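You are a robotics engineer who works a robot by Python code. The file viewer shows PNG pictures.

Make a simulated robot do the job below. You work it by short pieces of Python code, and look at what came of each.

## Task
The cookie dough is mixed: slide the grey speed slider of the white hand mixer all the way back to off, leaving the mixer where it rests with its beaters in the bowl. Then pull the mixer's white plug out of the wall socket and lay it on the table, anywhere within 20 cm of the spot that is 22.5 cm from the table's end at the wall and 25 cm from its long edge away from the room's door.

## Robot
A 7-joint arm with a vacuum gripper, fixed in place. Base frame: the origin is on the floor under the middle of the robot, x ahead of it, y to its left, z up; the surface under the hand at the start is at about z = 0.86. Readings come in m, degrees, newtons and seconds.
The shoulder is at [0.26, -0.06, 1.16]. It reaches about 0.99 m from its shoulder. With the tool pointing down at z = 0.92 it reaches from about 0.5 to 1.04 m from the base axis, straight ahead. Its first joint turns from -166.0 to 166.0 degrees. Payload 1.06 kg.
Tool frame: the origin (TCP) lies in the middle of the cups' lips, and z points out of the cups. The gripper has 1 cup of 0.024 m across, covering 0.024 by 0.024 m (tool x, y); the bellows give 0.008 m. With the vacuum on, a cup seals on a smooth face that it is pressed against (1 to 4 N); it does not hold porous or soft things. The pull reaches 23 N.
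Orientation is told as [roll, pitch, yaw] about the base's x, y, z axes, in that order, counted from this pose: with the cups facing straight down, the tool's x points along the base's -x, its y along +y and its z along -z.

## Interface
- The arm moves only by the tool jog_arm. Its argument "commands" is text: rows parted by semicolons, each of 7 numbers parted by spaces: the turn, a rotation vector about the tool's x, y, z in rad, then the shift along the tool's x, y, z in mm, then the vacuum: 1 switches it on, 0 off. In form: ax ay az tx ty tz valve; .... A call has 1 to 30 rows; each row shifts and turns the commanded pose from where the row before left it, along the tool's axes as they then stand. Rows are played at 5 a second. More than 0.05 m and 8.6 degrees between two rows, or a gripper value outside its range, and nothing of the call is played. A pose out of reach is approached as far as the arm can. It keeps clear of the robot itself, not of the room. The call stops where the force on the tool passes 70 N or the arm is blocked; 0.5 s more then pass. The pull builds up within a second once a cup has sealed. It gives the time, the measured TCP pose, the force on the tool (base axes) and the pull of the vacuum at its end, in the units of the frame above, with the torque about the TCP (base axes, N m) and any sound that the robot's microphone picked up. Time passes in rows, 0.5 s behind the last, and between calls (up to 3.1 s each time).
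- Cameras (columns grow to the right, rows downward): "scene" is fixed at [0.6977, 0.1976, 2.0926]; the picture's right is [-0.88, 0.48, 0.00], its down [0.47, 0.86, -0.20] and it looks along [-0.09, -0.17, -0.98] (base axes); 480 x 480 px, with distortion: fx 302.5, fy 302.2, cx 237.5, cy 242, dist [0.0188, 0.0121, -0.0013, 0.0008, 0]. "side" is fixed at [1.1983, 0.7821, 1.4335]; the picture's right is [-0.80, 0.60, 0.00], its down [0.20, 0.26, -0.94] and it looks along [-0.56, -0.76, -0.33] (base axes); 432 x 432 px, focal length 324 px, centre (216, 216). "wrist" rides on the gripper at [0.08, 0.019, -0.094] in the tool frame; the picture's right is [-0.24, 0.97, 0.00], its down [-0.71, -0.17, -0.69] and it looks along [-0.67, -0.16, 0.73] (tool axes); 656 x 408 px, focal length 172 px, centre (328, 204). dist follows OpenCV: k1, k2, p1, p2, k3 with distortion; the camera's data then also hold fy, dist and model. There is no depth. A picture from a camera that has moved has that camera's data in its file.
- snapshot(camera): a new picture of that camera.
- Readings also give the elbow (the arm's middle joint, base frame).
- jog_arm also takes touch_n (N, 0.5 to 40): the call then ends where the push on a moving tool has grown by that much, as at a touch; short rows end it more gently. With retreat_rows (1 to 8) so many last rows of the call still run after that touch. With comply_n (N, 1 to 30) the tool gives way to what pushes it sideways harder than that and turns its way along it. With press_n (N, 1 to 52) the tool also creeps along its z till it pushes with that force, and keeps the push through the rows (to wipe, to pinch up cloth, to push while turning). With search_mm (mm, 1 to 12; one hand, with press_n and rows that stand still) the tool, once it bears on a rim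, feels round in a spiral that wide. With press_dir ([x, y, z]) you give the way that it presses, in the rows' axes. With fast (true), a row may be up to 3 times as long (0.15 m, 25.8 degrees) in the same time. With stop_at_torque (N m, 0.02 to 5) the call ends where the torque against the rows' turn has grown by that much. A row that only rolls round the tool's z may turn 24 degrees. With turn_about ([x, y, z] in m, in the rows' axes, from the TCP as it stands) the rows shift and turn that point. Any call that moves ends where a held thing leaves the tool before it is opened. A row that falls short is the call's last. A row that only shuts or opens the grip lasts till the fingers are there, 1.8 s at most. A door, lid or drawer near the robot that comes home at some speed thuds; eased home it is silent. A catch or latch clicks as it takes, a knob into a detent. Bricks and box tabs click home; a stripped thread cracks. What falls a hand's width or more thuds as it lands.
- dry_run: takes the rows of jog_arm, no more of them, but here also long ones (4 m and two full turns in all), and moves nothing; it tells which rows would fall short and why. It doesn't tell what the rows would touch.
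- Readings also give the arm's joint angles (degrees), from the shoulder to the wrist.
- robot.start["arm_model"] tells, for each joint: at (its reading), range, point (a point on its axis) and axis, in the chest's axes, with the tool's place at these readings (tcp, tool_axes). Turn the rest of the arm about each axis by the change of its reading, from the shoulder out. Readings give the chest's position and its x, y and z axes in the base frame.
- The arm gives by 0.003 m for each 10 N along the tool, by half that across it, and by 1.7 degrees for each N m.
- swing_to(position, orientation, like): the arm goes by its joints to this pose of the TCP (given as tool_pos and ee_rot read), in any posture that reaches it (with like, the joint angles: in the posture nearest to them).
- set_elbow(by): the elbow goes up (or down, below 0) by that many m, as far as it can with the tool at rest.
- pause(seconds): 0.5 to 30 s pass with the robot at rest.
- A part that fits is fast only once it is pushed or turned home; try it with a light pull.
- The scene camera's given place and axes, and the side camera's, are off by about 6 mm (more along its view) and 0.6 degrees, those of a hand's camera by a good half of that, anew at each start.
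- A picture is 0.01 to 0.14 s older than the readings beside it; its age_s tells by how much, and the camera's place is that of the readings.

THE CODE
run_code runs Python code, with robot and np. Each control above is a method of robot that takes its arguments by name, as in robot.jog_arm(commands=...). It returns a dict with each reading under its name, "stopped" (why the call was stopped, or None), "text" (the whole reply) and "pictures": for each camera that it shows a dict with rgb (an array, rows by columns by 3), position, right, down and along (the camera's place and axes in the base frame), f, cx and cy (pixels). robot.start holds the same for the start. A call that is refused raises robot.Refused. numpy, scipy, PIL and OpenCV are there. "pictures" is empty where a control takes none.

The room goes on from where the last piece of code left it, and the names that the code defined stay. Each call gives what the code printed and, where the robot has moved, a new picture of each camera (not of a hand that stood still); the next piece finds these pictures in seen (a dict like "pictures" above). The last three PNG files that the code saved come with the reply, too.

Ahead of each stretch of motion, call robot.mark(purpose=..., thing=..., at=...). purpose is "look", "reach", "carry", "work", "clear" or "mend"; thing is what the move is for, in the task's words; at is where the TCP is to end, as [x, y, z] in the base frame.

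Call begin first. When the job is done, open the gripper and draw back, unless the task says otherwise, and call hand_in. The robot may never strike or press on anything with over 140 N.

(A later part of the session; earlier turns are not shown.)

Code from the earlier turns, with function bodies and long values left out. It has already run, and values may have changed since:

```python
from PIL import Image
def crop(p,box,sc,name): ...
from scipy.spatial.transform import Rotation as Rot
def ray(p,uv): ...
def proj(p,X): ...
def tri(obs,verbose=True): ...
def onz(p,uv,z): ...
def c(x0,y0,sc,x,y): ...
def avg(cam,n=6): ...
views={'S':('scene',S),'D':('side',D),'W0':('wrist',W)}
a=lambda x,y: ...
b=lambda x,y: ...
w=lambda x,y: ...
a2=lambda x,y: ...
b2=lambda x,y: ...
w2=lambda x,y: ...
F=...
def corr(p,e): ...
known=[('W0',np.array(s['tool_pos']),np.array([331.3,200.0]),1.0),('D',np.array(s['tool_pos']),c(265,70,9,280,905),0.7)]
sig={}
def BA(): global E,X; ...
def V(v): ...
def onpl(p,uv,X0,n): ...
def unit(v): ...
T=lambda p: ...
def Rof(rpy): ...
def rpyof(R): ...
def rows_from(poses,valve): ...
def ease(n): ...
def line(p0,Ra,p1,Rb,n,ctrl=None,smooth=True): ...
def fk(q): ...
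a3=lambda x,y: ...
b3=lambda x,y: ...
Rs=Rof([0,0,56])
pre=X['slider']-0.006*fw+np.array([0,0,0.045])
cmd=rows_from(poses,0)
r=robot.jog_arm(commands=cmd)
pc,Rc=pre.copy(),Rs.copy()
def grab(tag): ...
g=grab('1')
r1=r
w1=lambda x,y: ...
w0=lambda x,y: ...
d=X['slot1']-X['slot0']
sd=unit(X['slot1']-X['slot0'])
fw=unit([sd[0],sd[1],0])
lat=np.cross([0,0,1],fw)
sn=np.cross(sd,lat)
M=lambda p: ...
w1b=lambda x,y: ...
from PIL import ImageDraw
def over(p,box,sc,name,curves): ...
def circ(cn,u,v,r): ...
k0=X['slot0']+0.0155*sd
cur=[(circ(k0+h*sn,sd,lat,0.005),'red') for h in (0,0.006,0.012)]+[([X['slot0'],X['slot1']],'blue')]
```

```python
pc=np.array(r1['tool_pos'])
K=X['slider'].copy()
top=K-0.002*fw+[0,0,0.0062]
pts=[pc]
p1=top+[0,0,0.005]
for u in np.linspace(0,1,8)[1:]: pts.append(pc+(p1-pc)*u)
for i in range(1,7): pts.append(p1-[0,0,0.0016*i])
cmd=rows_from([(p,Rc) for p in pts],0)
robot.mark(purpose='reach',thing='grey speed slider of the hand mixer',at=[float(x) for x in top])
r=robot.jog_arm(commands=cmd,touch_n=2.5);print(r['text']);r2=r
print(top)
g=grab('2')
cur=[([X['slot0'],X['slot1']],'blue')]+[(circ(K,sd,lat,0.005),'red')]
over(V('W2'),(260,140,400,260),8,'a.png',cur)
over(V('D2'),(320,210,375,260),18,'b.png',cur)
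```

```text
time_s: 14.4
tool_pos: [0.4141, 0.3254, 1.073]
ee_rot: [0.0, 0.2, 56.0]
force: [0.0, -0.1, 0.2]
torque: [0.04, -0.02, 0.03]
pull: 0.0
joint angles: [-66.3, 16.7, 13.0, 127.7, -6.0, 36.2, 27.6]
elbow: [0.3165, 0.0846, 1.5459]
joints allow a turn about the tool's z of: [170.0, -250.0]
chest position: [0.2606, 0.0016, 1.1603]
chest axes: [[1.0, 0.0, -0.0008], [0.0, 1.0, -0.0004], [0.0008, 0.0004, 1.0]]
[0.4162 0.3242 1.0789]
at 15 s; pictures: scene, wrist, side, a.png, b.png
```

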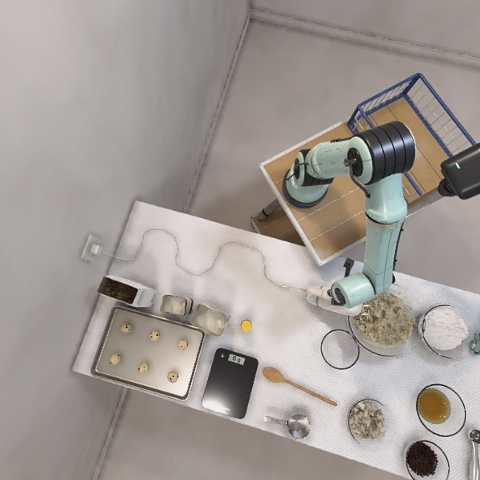

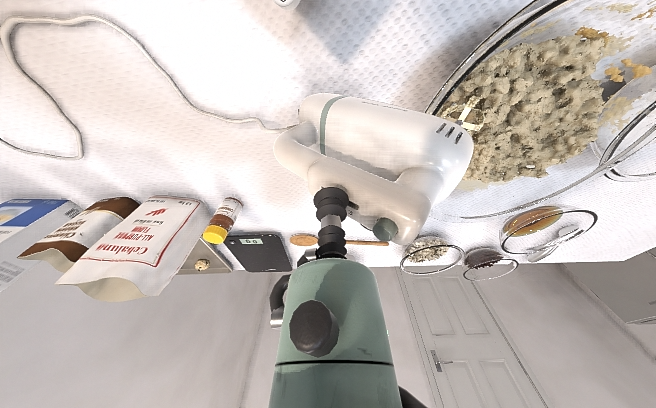

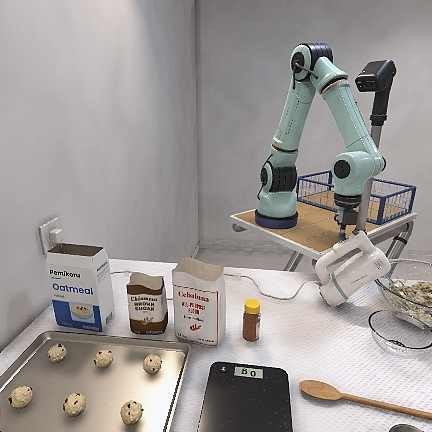

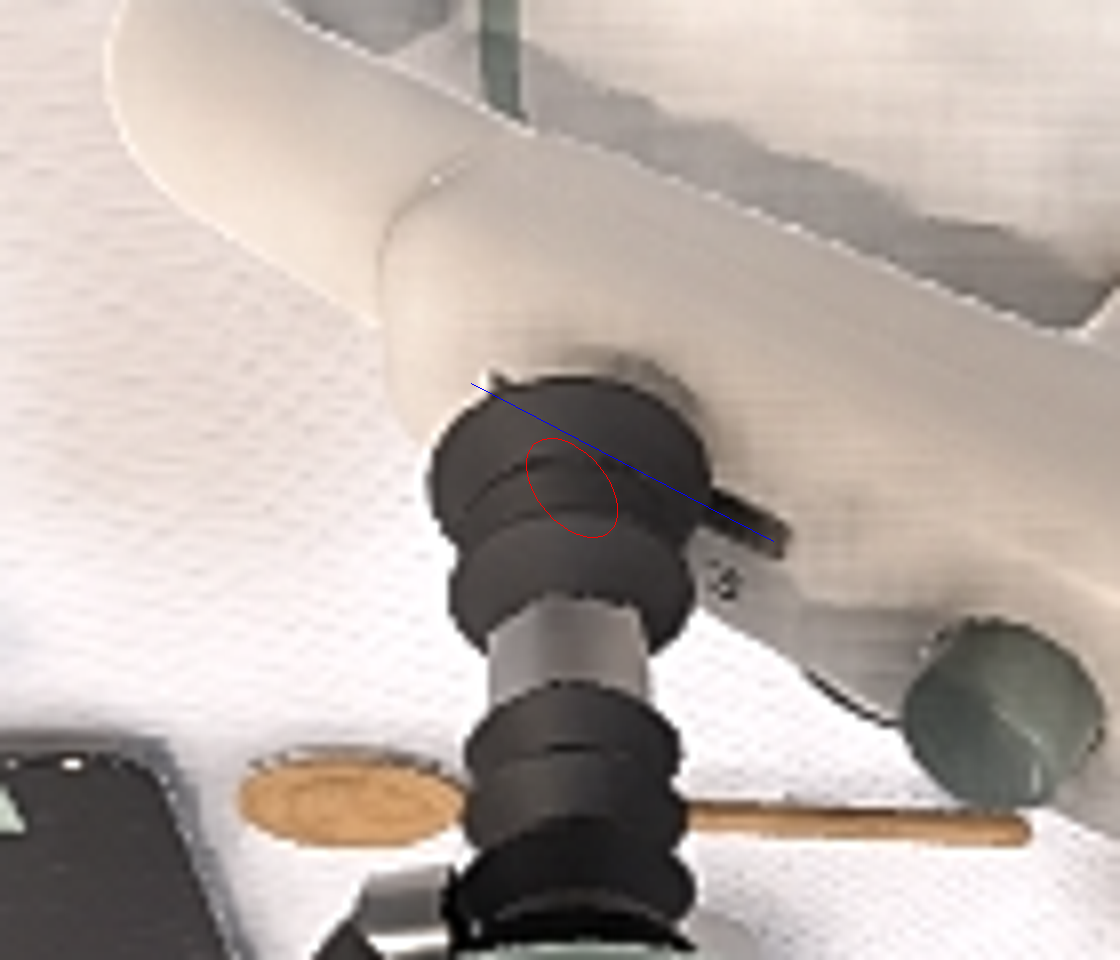

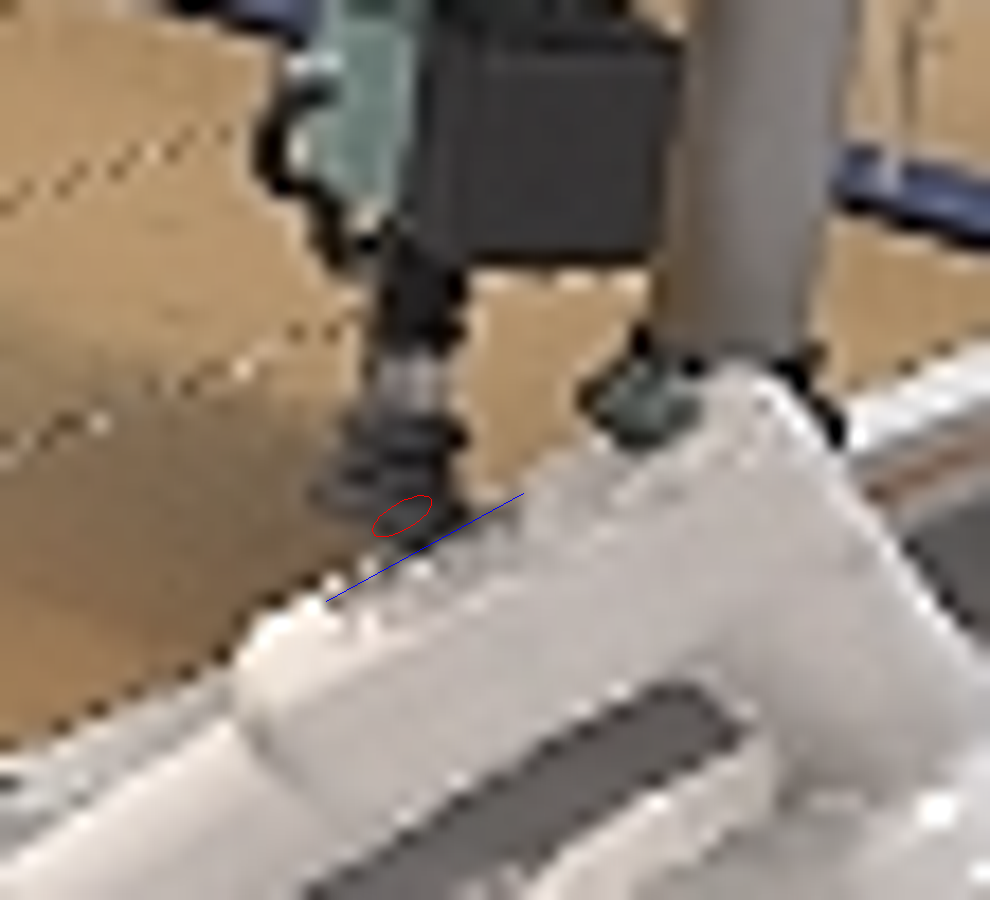

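```python
r=robot.pause(seconds=1.0);print(r['force'],r['torque'],r['tool_pos'],fk(r['joint angles'])[0])
pc=pts[-1].copy()
pts=[pc-[0,0,0.0008*i] for i in range(7)]
cmd=rows_from([(p,Rc) for p in pts],0)
robot.mark(purpose='reach',thing='grey speed slider of the hand mixer',at=[float(x) for x in pts[-1]])
r=robot.jog_arm(commands=cmd,touch_n=2.5);print(r['text']);r3=r
print(fk(r['joint angles'])[0])
r=robot.pause(seconds=0.5);print(r['force'],r['torque'])
g=grab('3')
over(V('W3'),(260,140,400,260),8,'a.png',cur)
over(V('D3'),(320,210,375,260),18,'b.png',cur)
```

```text
[-0.4, -0.6, -0.6] [0.04, -0.02, 0.0] [0.414, 0.3253, 1.073] [0.4117 0.3251 1.0744]
time_s: 21.0
tool_pos: [0.4132, 0.3255, 1.0685]
ee_rot: [0.2, 0.2, 55.9]
force: [1.4, 0.1, 2.0]
torque: [0.0, 0.03, -0.01]
pull: 0.1
joint angles: [-66.3, 17.3, 12.9, 127.9, -6.2, 35.5, 27.8]
elbow: [0.3134, 0.0885, 1.5438]
joints allow a turn about the tool's z of: [170.0, -250.0]
chest position: [0.2606, 0.0016, 1.1603]
chest axes: [[1.0, 0.0, -0.0008], [0.0, 1.0, -0.0004], [0.0008, 0.0004, 1.0]]
[0.4125 0.3257 1.0697]
[0.4, -0.8, 1.4] [0.03, 0.01, 0.03]
at 22 s; pictures: scene, wrist, side, a.png, b.png
```

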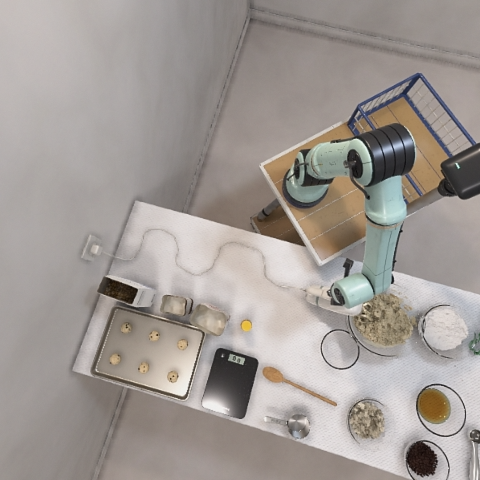

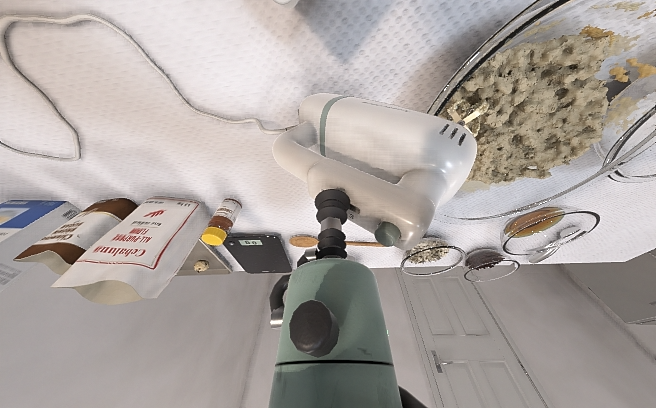

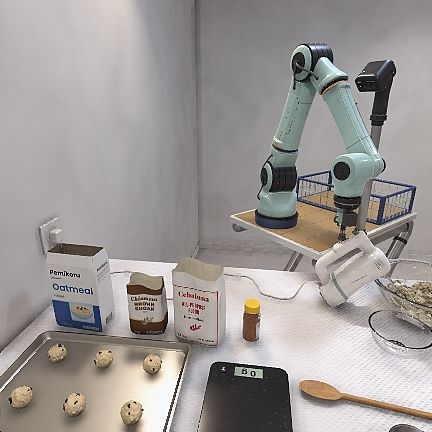

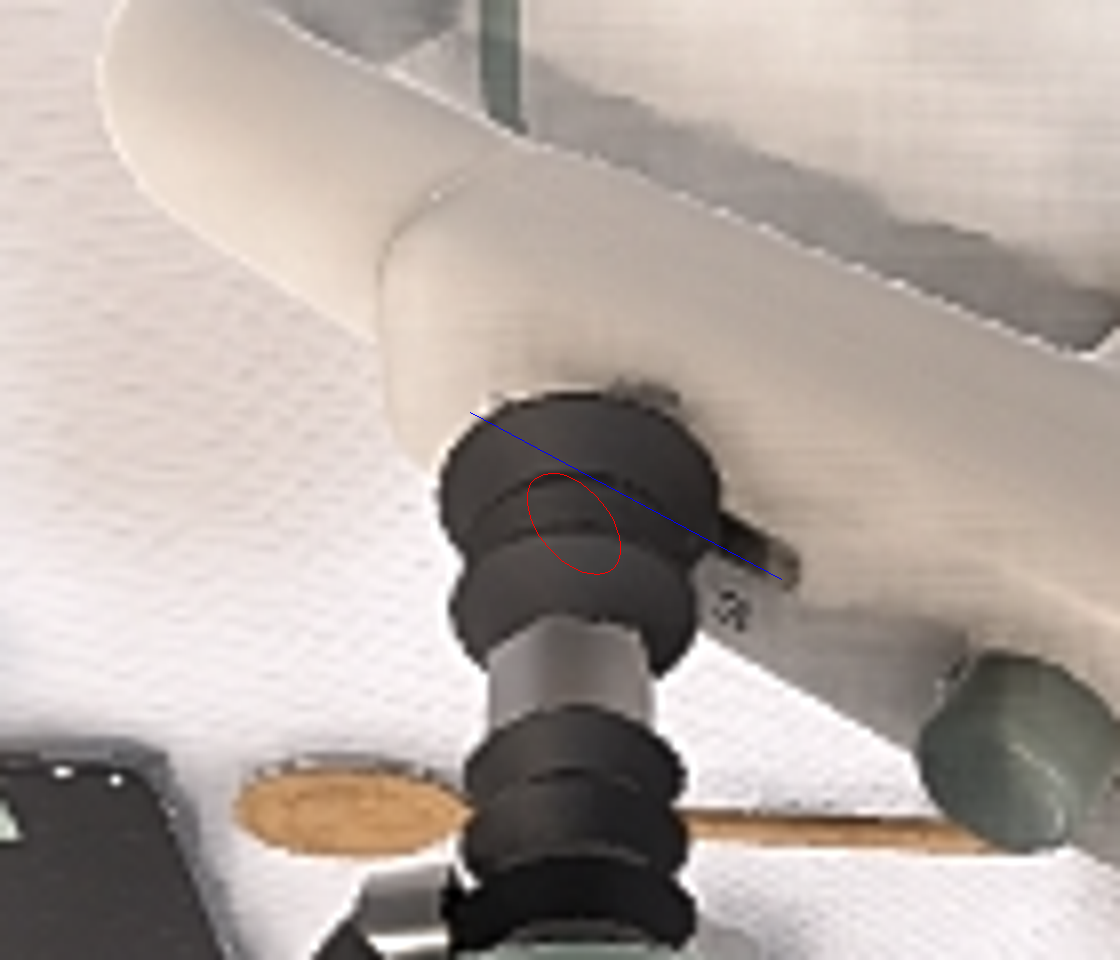

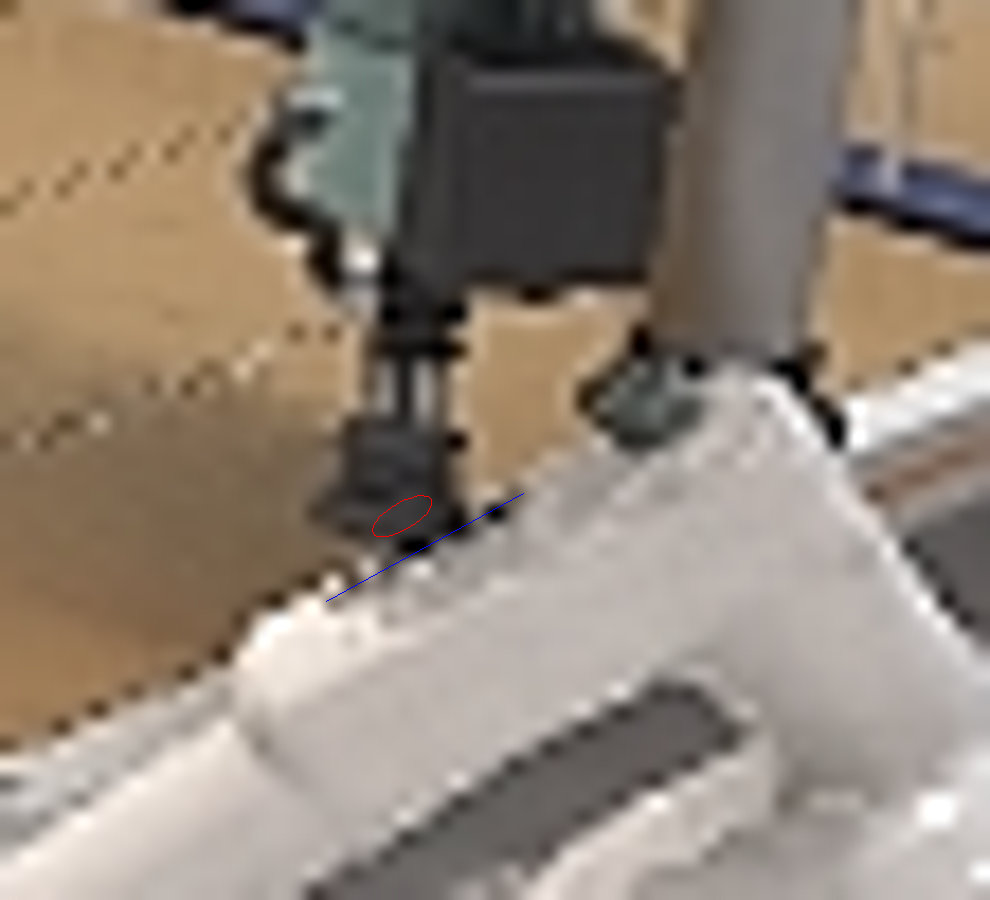

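```python
pc=pts[-1].copy()
pts=[pc-sd*0.0015*i for i in range(9)]
cmd=rows_from([(p,Rc) for p in pts],0)+'; 0 0 0 0 0 0 0; 0 0 0 0 0 0 0'
robot.mark(purpose='work',thing='grey speed slider of the hand mixer',at=[float(x) for x in pc-sd*0.018])
r=robot.jog_arm(commands=cmd,touch_n=5);print(r['text']);r4=r
print(fk(r['joint angles'])[0])
g=grab('4')
over(V('W4'),(280,150,420,270),8,'a.png',cur)
over(V('D4'),(320,210,375,260),18,'b.png',cur)
```

```text
time_s: 24.6
tool_pos: [0.4201, 0.3188, 1.0615]
ee_rot: [0.3, 0.1, 56.0]
force: [-0.6, 0.3, 1.6]
mean force: [-0.81, 0.85, 1.48]
torque: [0.02, 0.0, 0.0]
pull: 0.1
joint angles: [-65.6, 17.7, 12.5, 128.9, -6.4, 34.1, 26.9]
elbow: [0.3195, 0.0889, 1.541]
joints allow a turn about the tool's z of: [170.0, -250.0]
chest position: [0.2605, 0.0016, 1.1603]
chest axes: [[1.0, 0.0, -0.0008], [0.0, 1.0, -0.0004], [0.0008, 0.0004, 1.0]]
[0.4186 0.319  1.0627]
at 25 s; pictures: scene, wrist, side, a.png, b.png
```

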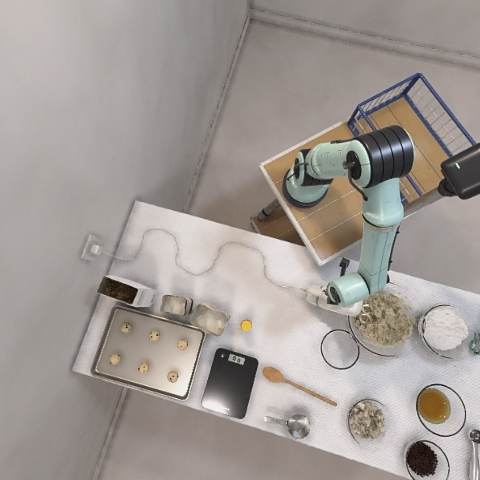

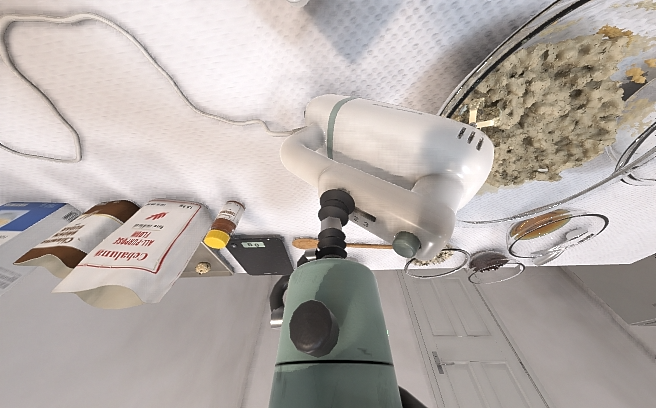

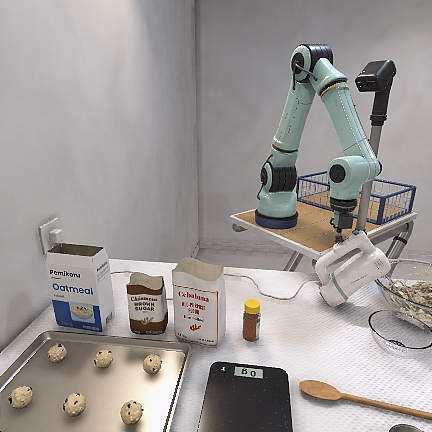

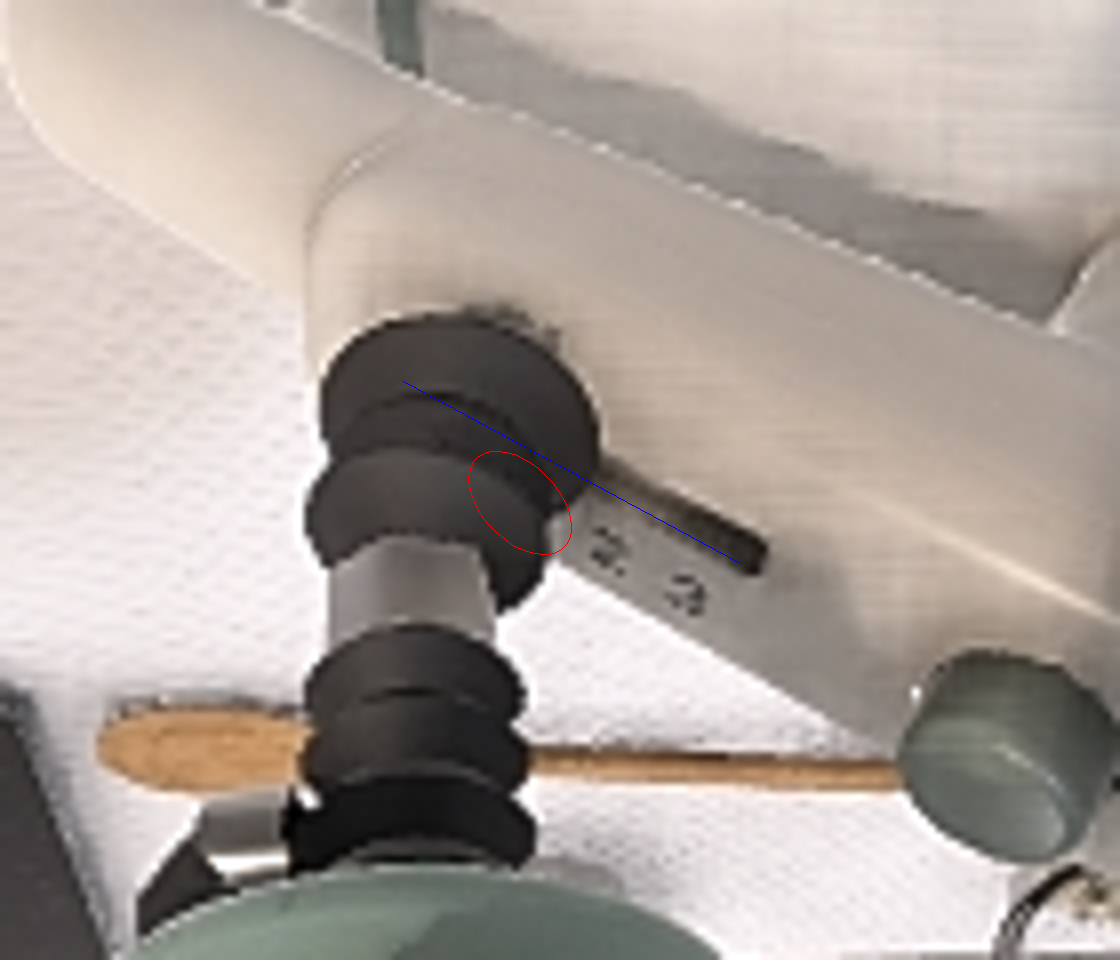

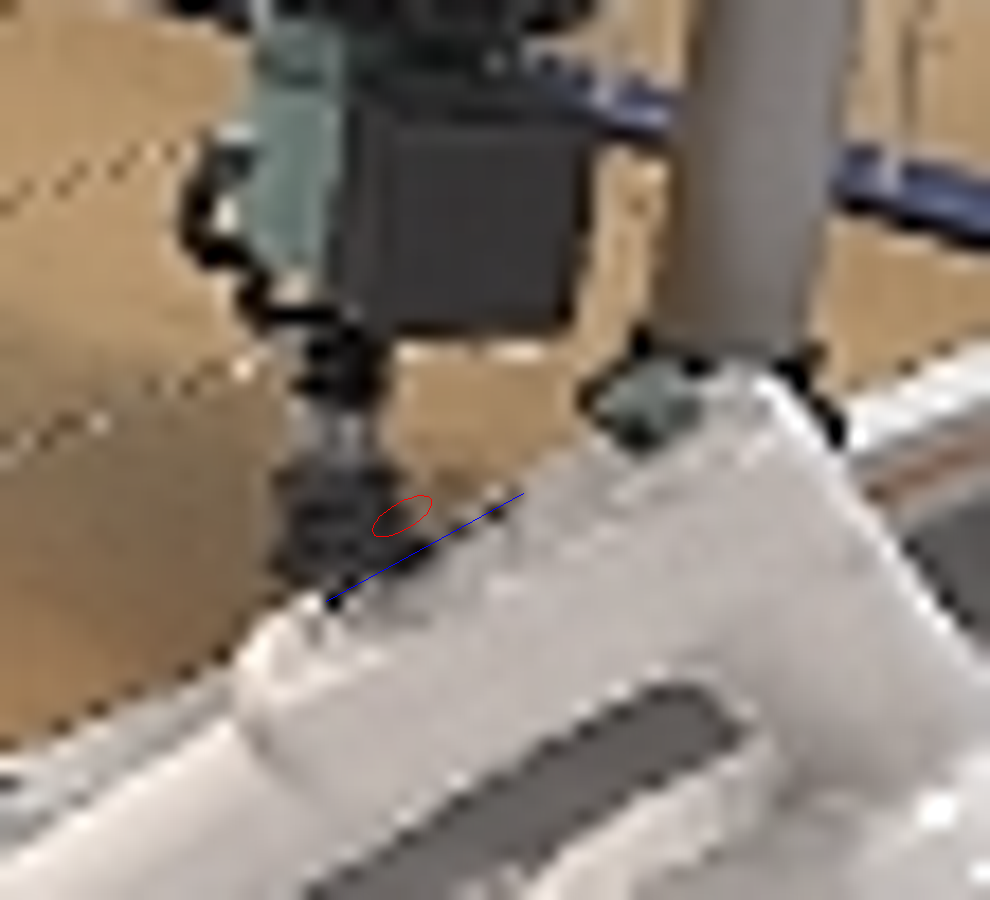

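```python
pc=pts[-1].copy()
pts=[pc-sd*0.001*i for i in range(8)]
cmd=rows_from([(p,Rc) for p in pts],0)+'; 0 0 0 0 0 0 0; 0 0 0 0 0 0 0'
r=robot.jog_arm(commands=cmd,touch_n=2.5);print(r['text']);r5=r
print(fk(r['joint angles'])[0])
g=grab('5')
over(V('W5'),(280,150,420,270),8,'a.png',cur)
over(V('D5'),(320,210,375,260),18,'b.png',cur)
```

```text
time_s: 27.1
tool_pos: [0.4221, 0.3154, 1.0587]
ee_rot: [0.2, 0.1, 56.0]
force: [-1.8, 1.4, 1.8]
torque: [0.02, -0.03, -0.02]
pull: 0.1
joint angles: [-65.4, 17.8, 12.4, 129.4, -6.5, 33.5, 26.6]
elbow: [0.3195, 0.093, 1.5432]
joints allow a turn about the tool's z of: [170.0, -250.0]
chest position: [0.2605, 0.0016, 1.1603]
chest axes: [[1.0, 0.0, -0.0008], [0.0, 1.0, -0.0005], [0.0008, 0.0005, 1.0]]
stopped in row 7: the force on the tool changed by as much as was asked; the commanded pose now lies on the row's line, as far along as the tool got
[0.42   0.3161 1.0599]
at 27 s; pictures: scene, wrist, side, a.png, b.png
```

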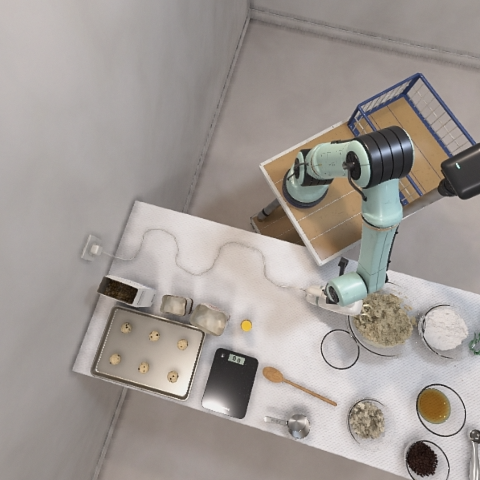

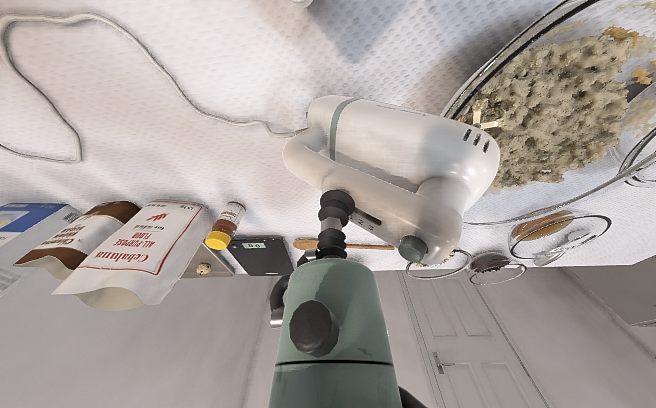

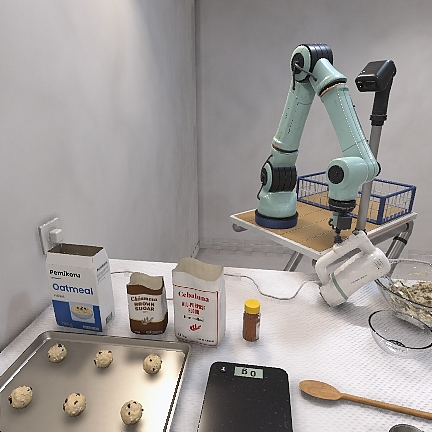

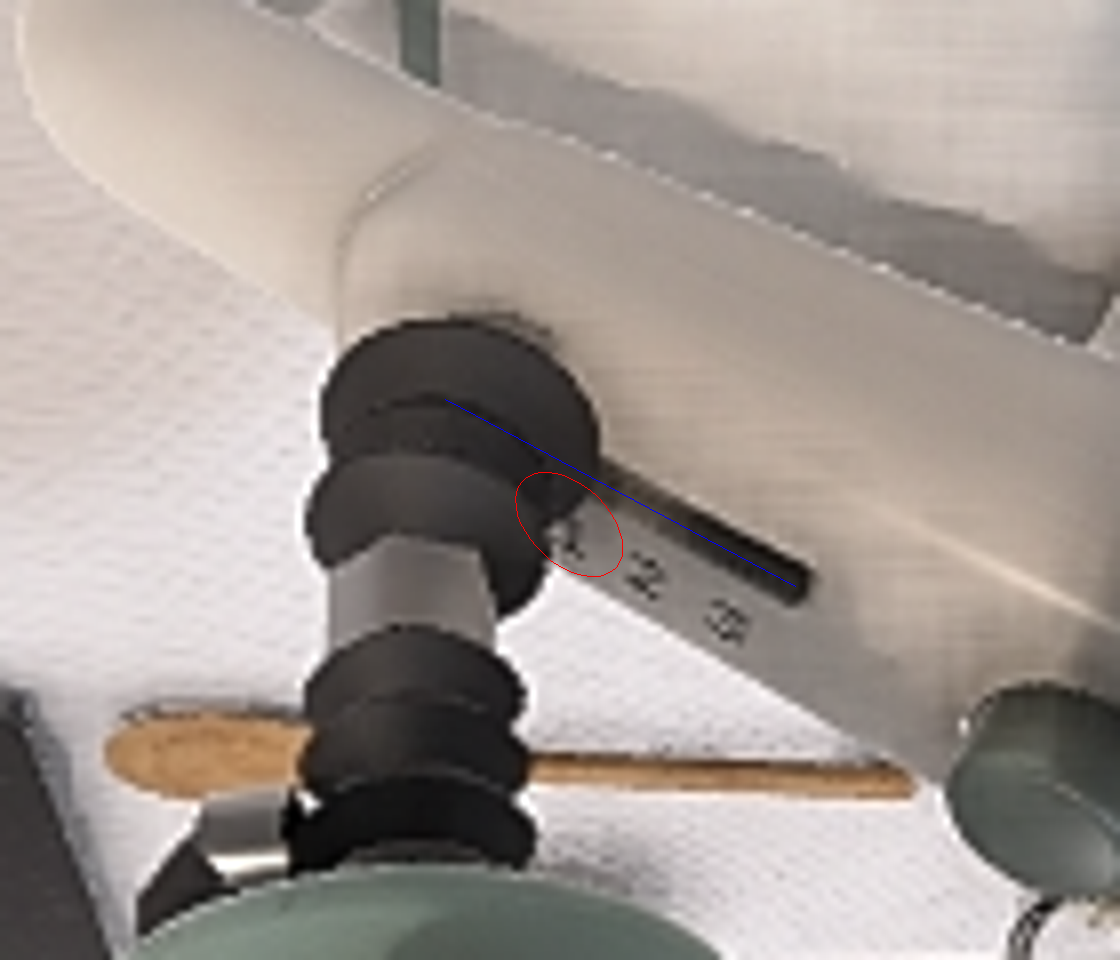

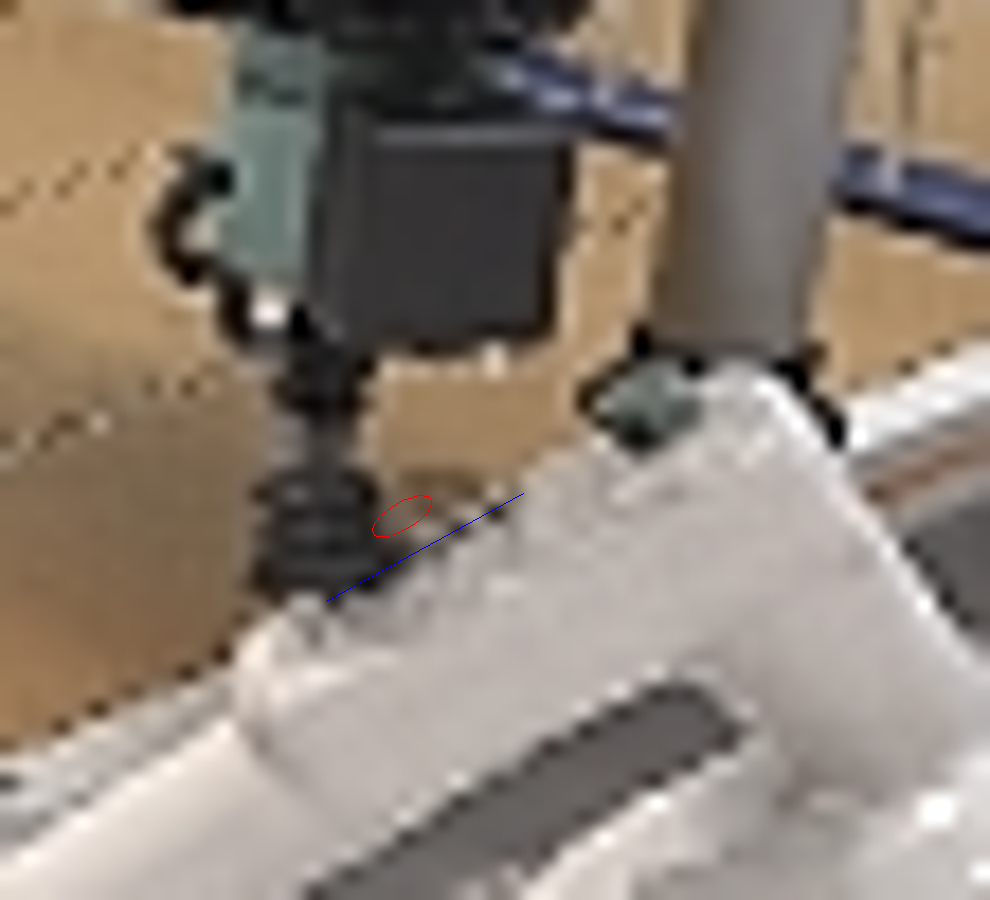

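```python
pc=np.array(r5['tool_pos'])
pts=[pc,pc+0.002*sd+0.003*sn,pc+0.003*sd+0.009*sn,pc+0.004*sd+0.018*sn,pc+0.007*sd+0.030*sn,pc+0.010*sd+0.038*sn]
cmd=rows_from([(p,Rc) for p in pts],0)
robot.mark(purpose='clear',thing='grey speed slider of the hand mixer',at=[float(x) for x in pts[-1]])
r=robot.jog_arm(commands=cmd);print(r['text']);r6=r
g=grab('6')
cur=[([X['slot0'],X['slot1']],'blue')]+[(circ(K-0.0125*sd,sd,lat,0.005),'red')]
over(V('W6'),(300,130,420,230),10,'a.png',[])
over(V('D6'),(320,210,375,260),18,'b.png',cur)
```

```text
time_s: 28.5
tool_pos: [0.433, 0.3052, 1.0945]
ee_rot: [0.2, 0.2, 56.0]
force: [0.3, -0.1, 0.1]
torque: [-0.03, 0.03, 0.02]
pull: 0.0
joint angles: [-62.6, 13.2, 13.0, 128.2, -4.4, 39.1, 22.8]
elbow: [0.3118, 0.0621, 1.5525]
joints allow a turn about the tool's z of: [170.0, -250.0]
chest position: [0.2606, 0.0015, 1.1603]
chest axes: [[1.0, 0.0, -0.0008], [0.0, 1.0, -0.0003], [0.0008, 0.0003, 1.0]]
at 28 s; pictures: scene, wrist, side, a.png, b.png
```

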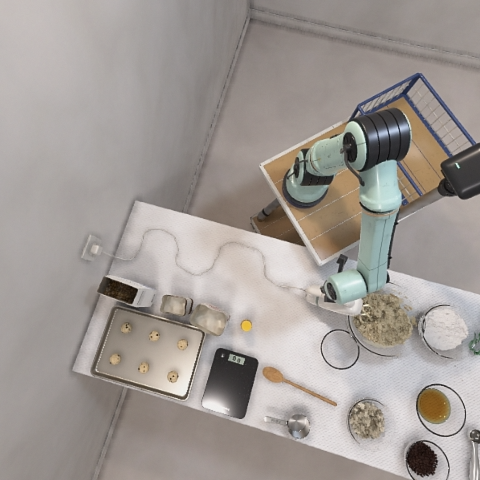

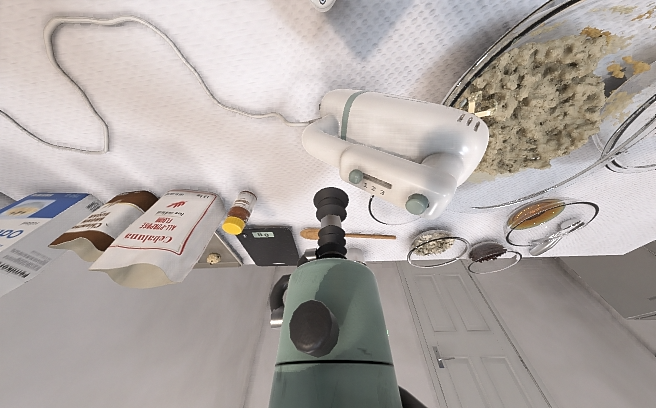

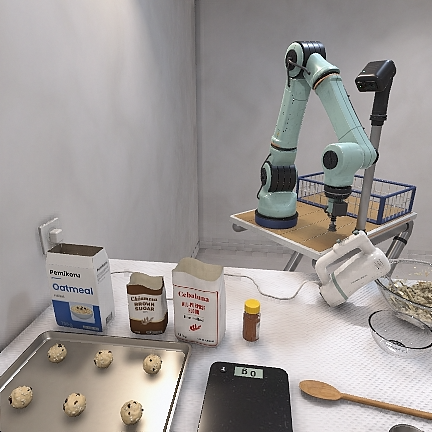

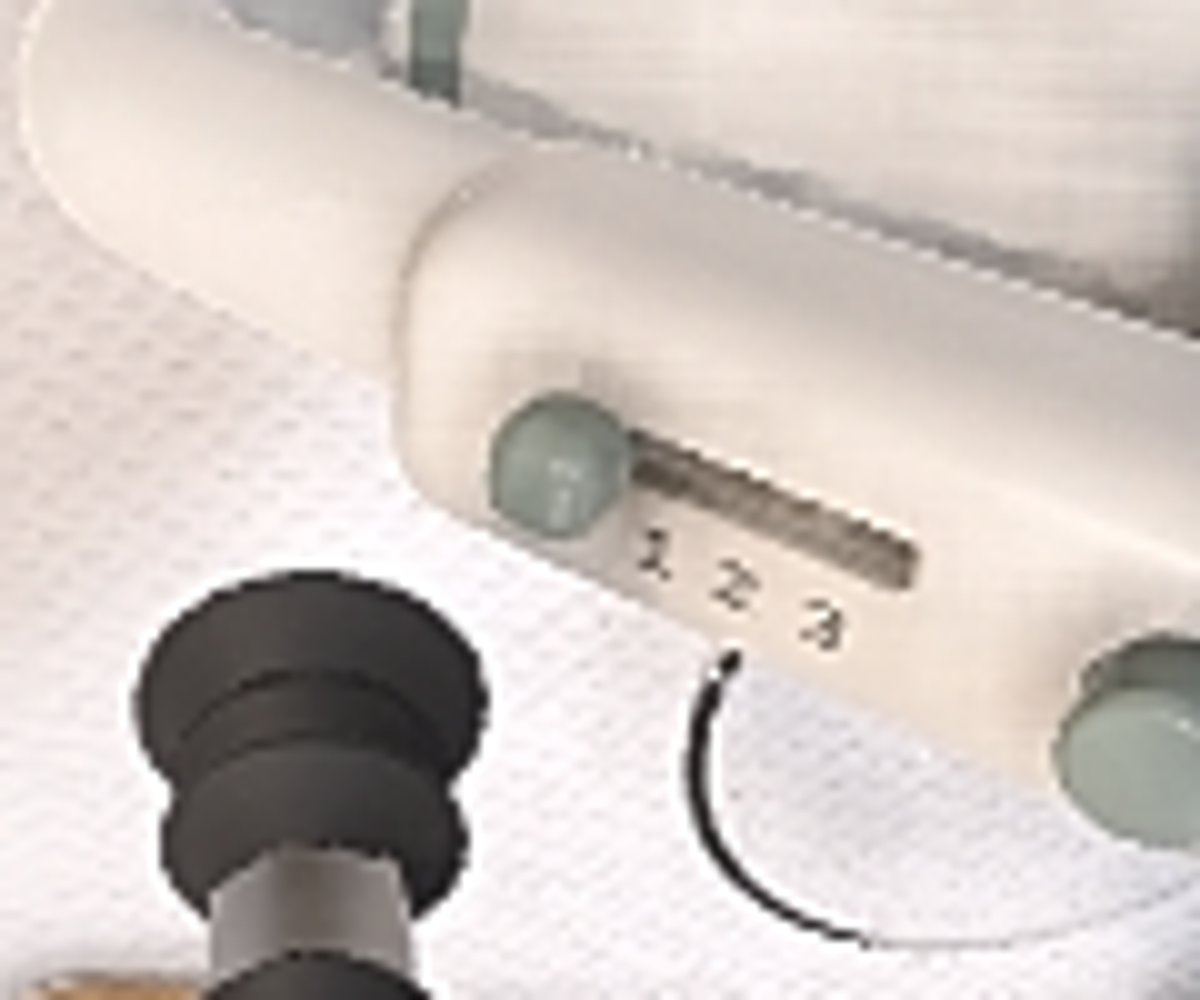

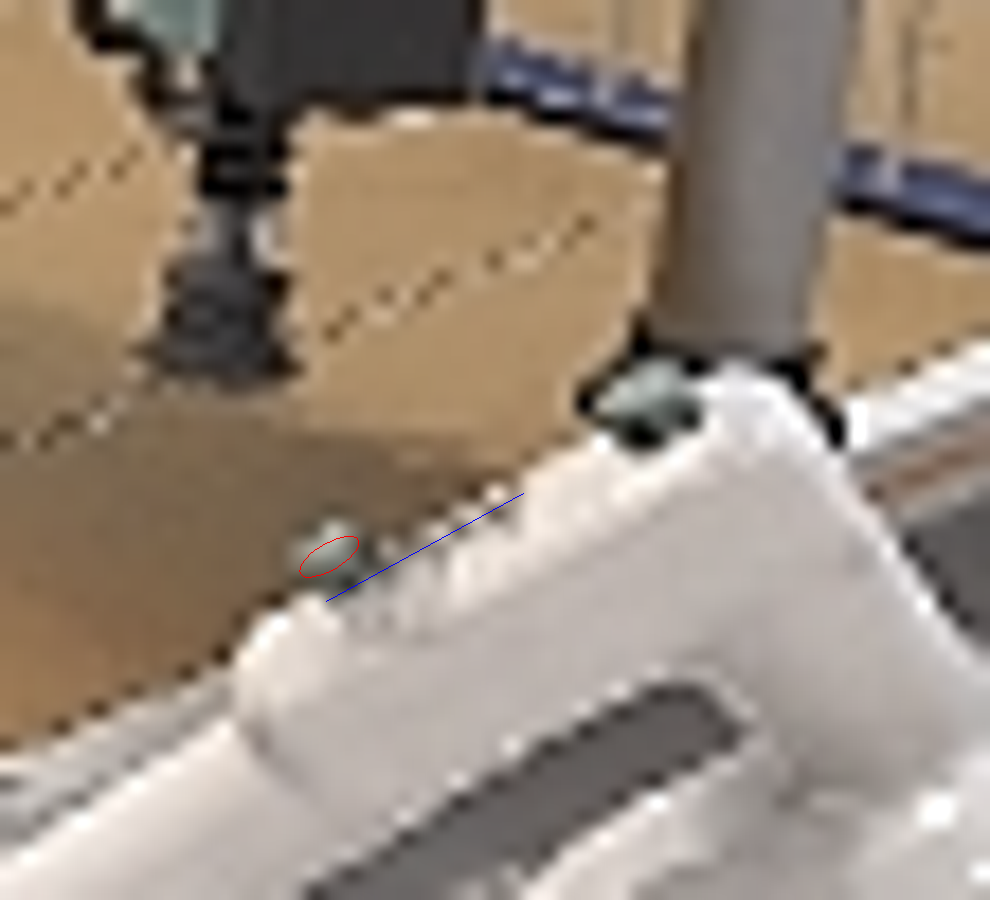

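```python
w6=lambda x,y:c(300,130,10,x,y)
for n,uv in dict(l1=(655,556),l2=(736,588),l3=(822,624),slot1=(915,568),kbase=(632,450)).items(): print(n,M(onpl(V('W6'),w6(*uv),X['slot0'],sn)))
print('knob',M(onpl(V('W6'),w6(560,463),X['slot0']+0.006*sn,sn)))
# table frame from the refined scene camera
Sv=V('S')
cs={n:onz(Sv,np.array(uv)/2,0.859) for n,uv in dict(c1=(272,401),c2=(144,741),e1=(960,590),e2=(810,958)).items()}
for u,v in (('c1','e1'),('c2','e2'),('c1','c2')):
    d=cs[v]-cs[u];print(u,v,np.degrees(np.arctan2(d[1],d[0])))
d=X['pl2']-X['pl1'];print(np.degrees(np.arctan2(d[1],d[0])))
ang=np.radians(135.2); nw=np.array([np.cos(ang),np.sin(ang),0]); tw=np.array([nw[1],-nw[0],0]); O=np.array([*cs['c1'][:2],0]); up=np.array([0,0,1.])
Ti=lambda a_,b_,z:O+a_*nw+b_*tw+z*up
for n in ['plugtop','pl1','pl2']: print(n,T(X[n]))
for n,uv in dict(tl=(440,393),tr=(520,355),bl=(450,535),br=(532,490)).items(): print(n,T(onpl(V('D'),c(25,205,14,*uv),X['plugtop'],nw)))
for n,uv in dict(tl=(362,470),bl=(375,360),br=(482,380)).items(): print(n,T(onpl(V('W0'),c(240,255,14,*uv),X['plugtop'],nw)))
print(Rc.T@nw,Rc.T@tw)
```

```text
l1 [13.5 -8.7  0. ]
l2 [21.1 -8.4  0. ]
l3 [28.9 -8.2 -0. ]
slot1 [34.5  0.3 -0. ]
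kbase [ 9.6  0.4 -0. ]
knob [6.2 0.7 6. ]
c1 e1 135.3153757695693
c2 e2 135.08022984611117
c1 c2 45.072638710323766
45.93386189500727
plugtop [0.0252 0.2544 1.0711]
pl1 [-0.0014  0.2133  1.0971]
pl2 [-0.0004  0.2941  1.0972]
tl [0.0252 0.2682 1.073 ]
tr [0.0252 0.2409 1.0704]
bl [0.0252 0.2725 1.0432]
br [0.0252 0.2442 1.041 ]
tl [0.0252 0.2405 1.0716]
bl [0.0252 0.2363 1.0418]
br [0.0252 0.2682 1.0406]
[-0.1874  0.9823  0.    ] [-0.9823 -0.1874  0.    ]
at 28 s; pictures: none, as the robot has not moved
```

```python
pc=np.array(r6['tool_pos'])
zt=-nw; xt=-tw; yt=np.cross(zt,xt); Rp=np.array([xt,yt,zt]).T
Rp=Rp@Rot.from_euler('z',-13.4,degrees=True).as_matrix()   # camera level with the cup
Rp0=np.array([xt,yt,zt]).T
Rp=Rp0
prep=Ti(0.025+0.045,0.2545,1.056)
print(T(pc),prep,np.degrees(Rot.from_matrix(Rc.T@Rp).magnitude()))
poses=line(pc,Rc,prep,Rp,26,ctrl=[Ti(0.58,0.19,1.19),Ti(0.28,0.235,1.08)])
cmd=rows_from(poses,0)
A_=np.array([[float(x) for x in row.split()] for row in cmd.split(';')]);print(np.linalg.norm(A_[:,3:6],axis=1).max(),np.degrees(np.linalg.norm(A_[:,:3],axis=1).max()))
def ik(q,p,R):
    q=np.array(q,float)
    for it in range(30):
        pp,RR,pt,ax=fk(q)
        e=np.r_[p-pp,Rot.from_matrix(R@RR.T).as_rotvec()]
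        if np.linalg.norm(e)<1e-5:break
        J=np.array([np.r_[np.cross(ax[i],pp-pt[i]),ax[i]] for i in range(7)]).T
        q+=np.degrees(np.linalg.pinv(J)@e)
    return q
def simul(q,poses,step=3):
    for i,(p,R) in enumerate(poses):
        q=ik(q,p,R)
        if i%step==0 or i==len(poses)-1:
            pp,RR,pt,ax=fk(q);print(i,np.round(q),'tcp',T(pp).round(3),'wr',T(pt[5]).round(3),'wr2',T(pt[5]+0.11*ax[5]).round(3),'el',T(pt[3]).round(2))
    return q
qp=simul(r6['joint angles'],poses)
print(robot.dry_run(commands=cmd)['text'])
```

```text
[0.8011 0.177  1.0945] [ 1.0064 -0.1549  1.056 ] 90.5074395220918
41.535699259793375 4.778729441996134
0 [-63.  13.  13. 128.  -5.  39.  23.] tcp [0.801 0.177 1.095] wr [0.801 0.177 1.293] wr2 [0.893 0.116 1.292] el [ 0.72 -0.08  1.55]
3 [-62.  11.  10. 129. -10.  42.  24.] tcp [0.763 0.179 1.109] wr [0.78  0.178 1.306] wr2 [0.871 0.115 1.297] el [ 0.71 -0.09  1.56]
6 [-60.   9.   5. 132. -21.  45.  26.] tcp [0.69  0.185 1.126] wr [0.739 0.181 1.317] wr2 [0.825 0.117 1.294] el [ 0.7  -0.1   1.56]
9 [-57.  10.  -3. 135. -38.  45.  31.] tcp [0.59  0.195 1.133] wr [0.678 0.189 1.31 ] wr2 [0.754 0.12  1.27 ] el [ 0.69 -0.1   1.56]
12 [-52.  16. -14. 136. -64.  41.  42.] tcp [0.472 0.208 1.125] wr [0.6   0.201 1.276] wr2 [0.654 0.119 1.226] el [ 0.68 -0.06  1.55]
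15 [-46.  27. -26. 133. -94.  38.  61.] tcp [0.351 0.223 1.107] wr [0.512 0.216 1.222] wr2 [0.535 0.116 1.182] el [0.65 0.01 1.51]
18 [ -37.   40.  -31.  124. -115.   41.   77.] tcp [0.239 0.236 1.085] wr [0.422 0.231 1.16 ] wr2 [0.427 0.122 1.141] el [0.61 0.08 1.46]
21 [ -30.   51.  -33.  112. -121.   47.   85.] tcp [0.15  0.246 1.068] wr [0.344 0.243 1.105] wr2 [0.344 0.134 1.098] el [0.56 0.12 1.4 ]
24 [ -26.   59.  -35.  103. -122.   50.   88.] tcp [0.09  0.253 1.059] wr [0.288 0.252 1.068] wr2 [0.288 0.142 1.065] el [0.52 0.14 1.35]
26 [ -25.   62.  -35.   99. -122.   52.   88.] tcp [0.07  0.254 1.056] wr [0.268 0.255 1.056] wr2 [0.268 0.145 1.052] el [0.51 0.14 1.33]
every row is in reach
at 28 s; pictures: scene, wrist, side
```

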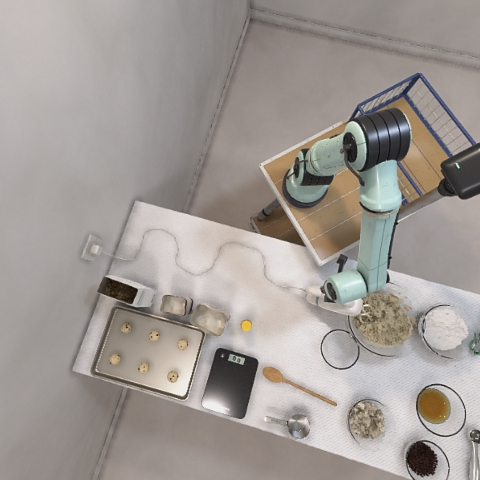

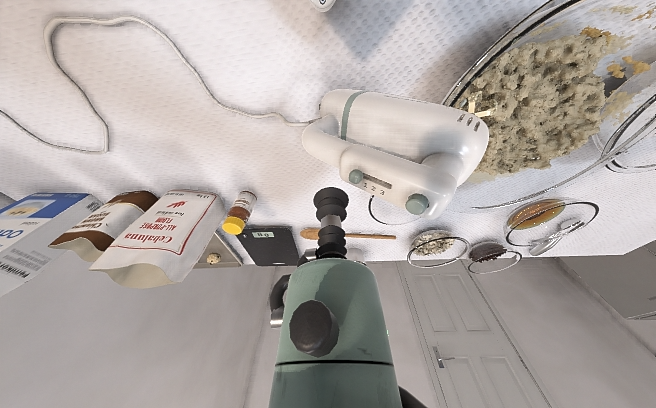

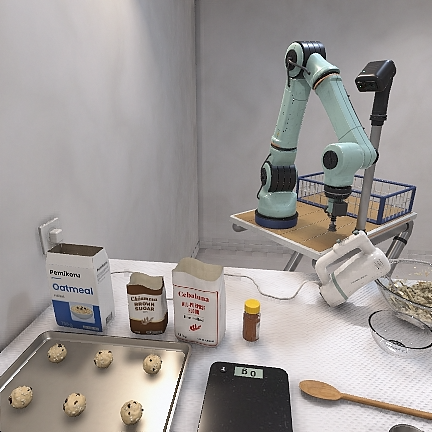

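```python
robot.mark(purpose='reach',thing="mixer's white plug",at=[float(x) for x in prep])
r=robot.jog_arm(commands=cmd);print(r['text']);r7=r
print(T(np.array(r['tool_pos'])),T(fk(r['joint angles'])[0]),Rof(r['ee_rot']).T@np.array([nw,tw,up]).T)
g=grab('7')
PF=Ti(0.025,0.2545,1.056)
cur=[(circ(PF,tw,up,0.012),'red')]
over(V('W7'),(260,100,400,230),8,'a.png',cur)
over(V('D7'),(25,190,165,290),8,'b.png',cur)
over(V('S7'),(70,210,200,320),8,'c.png',cur)
```

```text
time_s: 34.2
tool_pos: [1.0076, -0.1565, 1.0547]
ee_rot: [-89.9, -0.1, 45.1]
force: [-0.1, 0.4, 0.6]
torque: [-0.01, 0.02, -0.02]
pull: 0.0
joint angles: [-23.6, 61.3, -34.0, 99.1, -122.2, 52.5, 87.6]
elbow: [0.613, 0.0727, 1.3321]
joints allow a turn about the tool's z of: [130.0, -340.0]
chest position: [0.262, -0.0007, 1.1597]
chest axes: [[1.0, 0.0, -0.0013], [0.0, 1.0, 0.0], [0.0013, 0.0, 1.0]]
[0.068  0.2542 1.0547] [0.0704 0.253  1.0562] [[ 0.0017 -1.     -0.0017]
 [ 0.0017  0.0017 -1.    ]
 [-1.     -0.0017 -0.0017]]
at 34 s; pictures: scene, wrist, side, a.png, b.png, c.png
```

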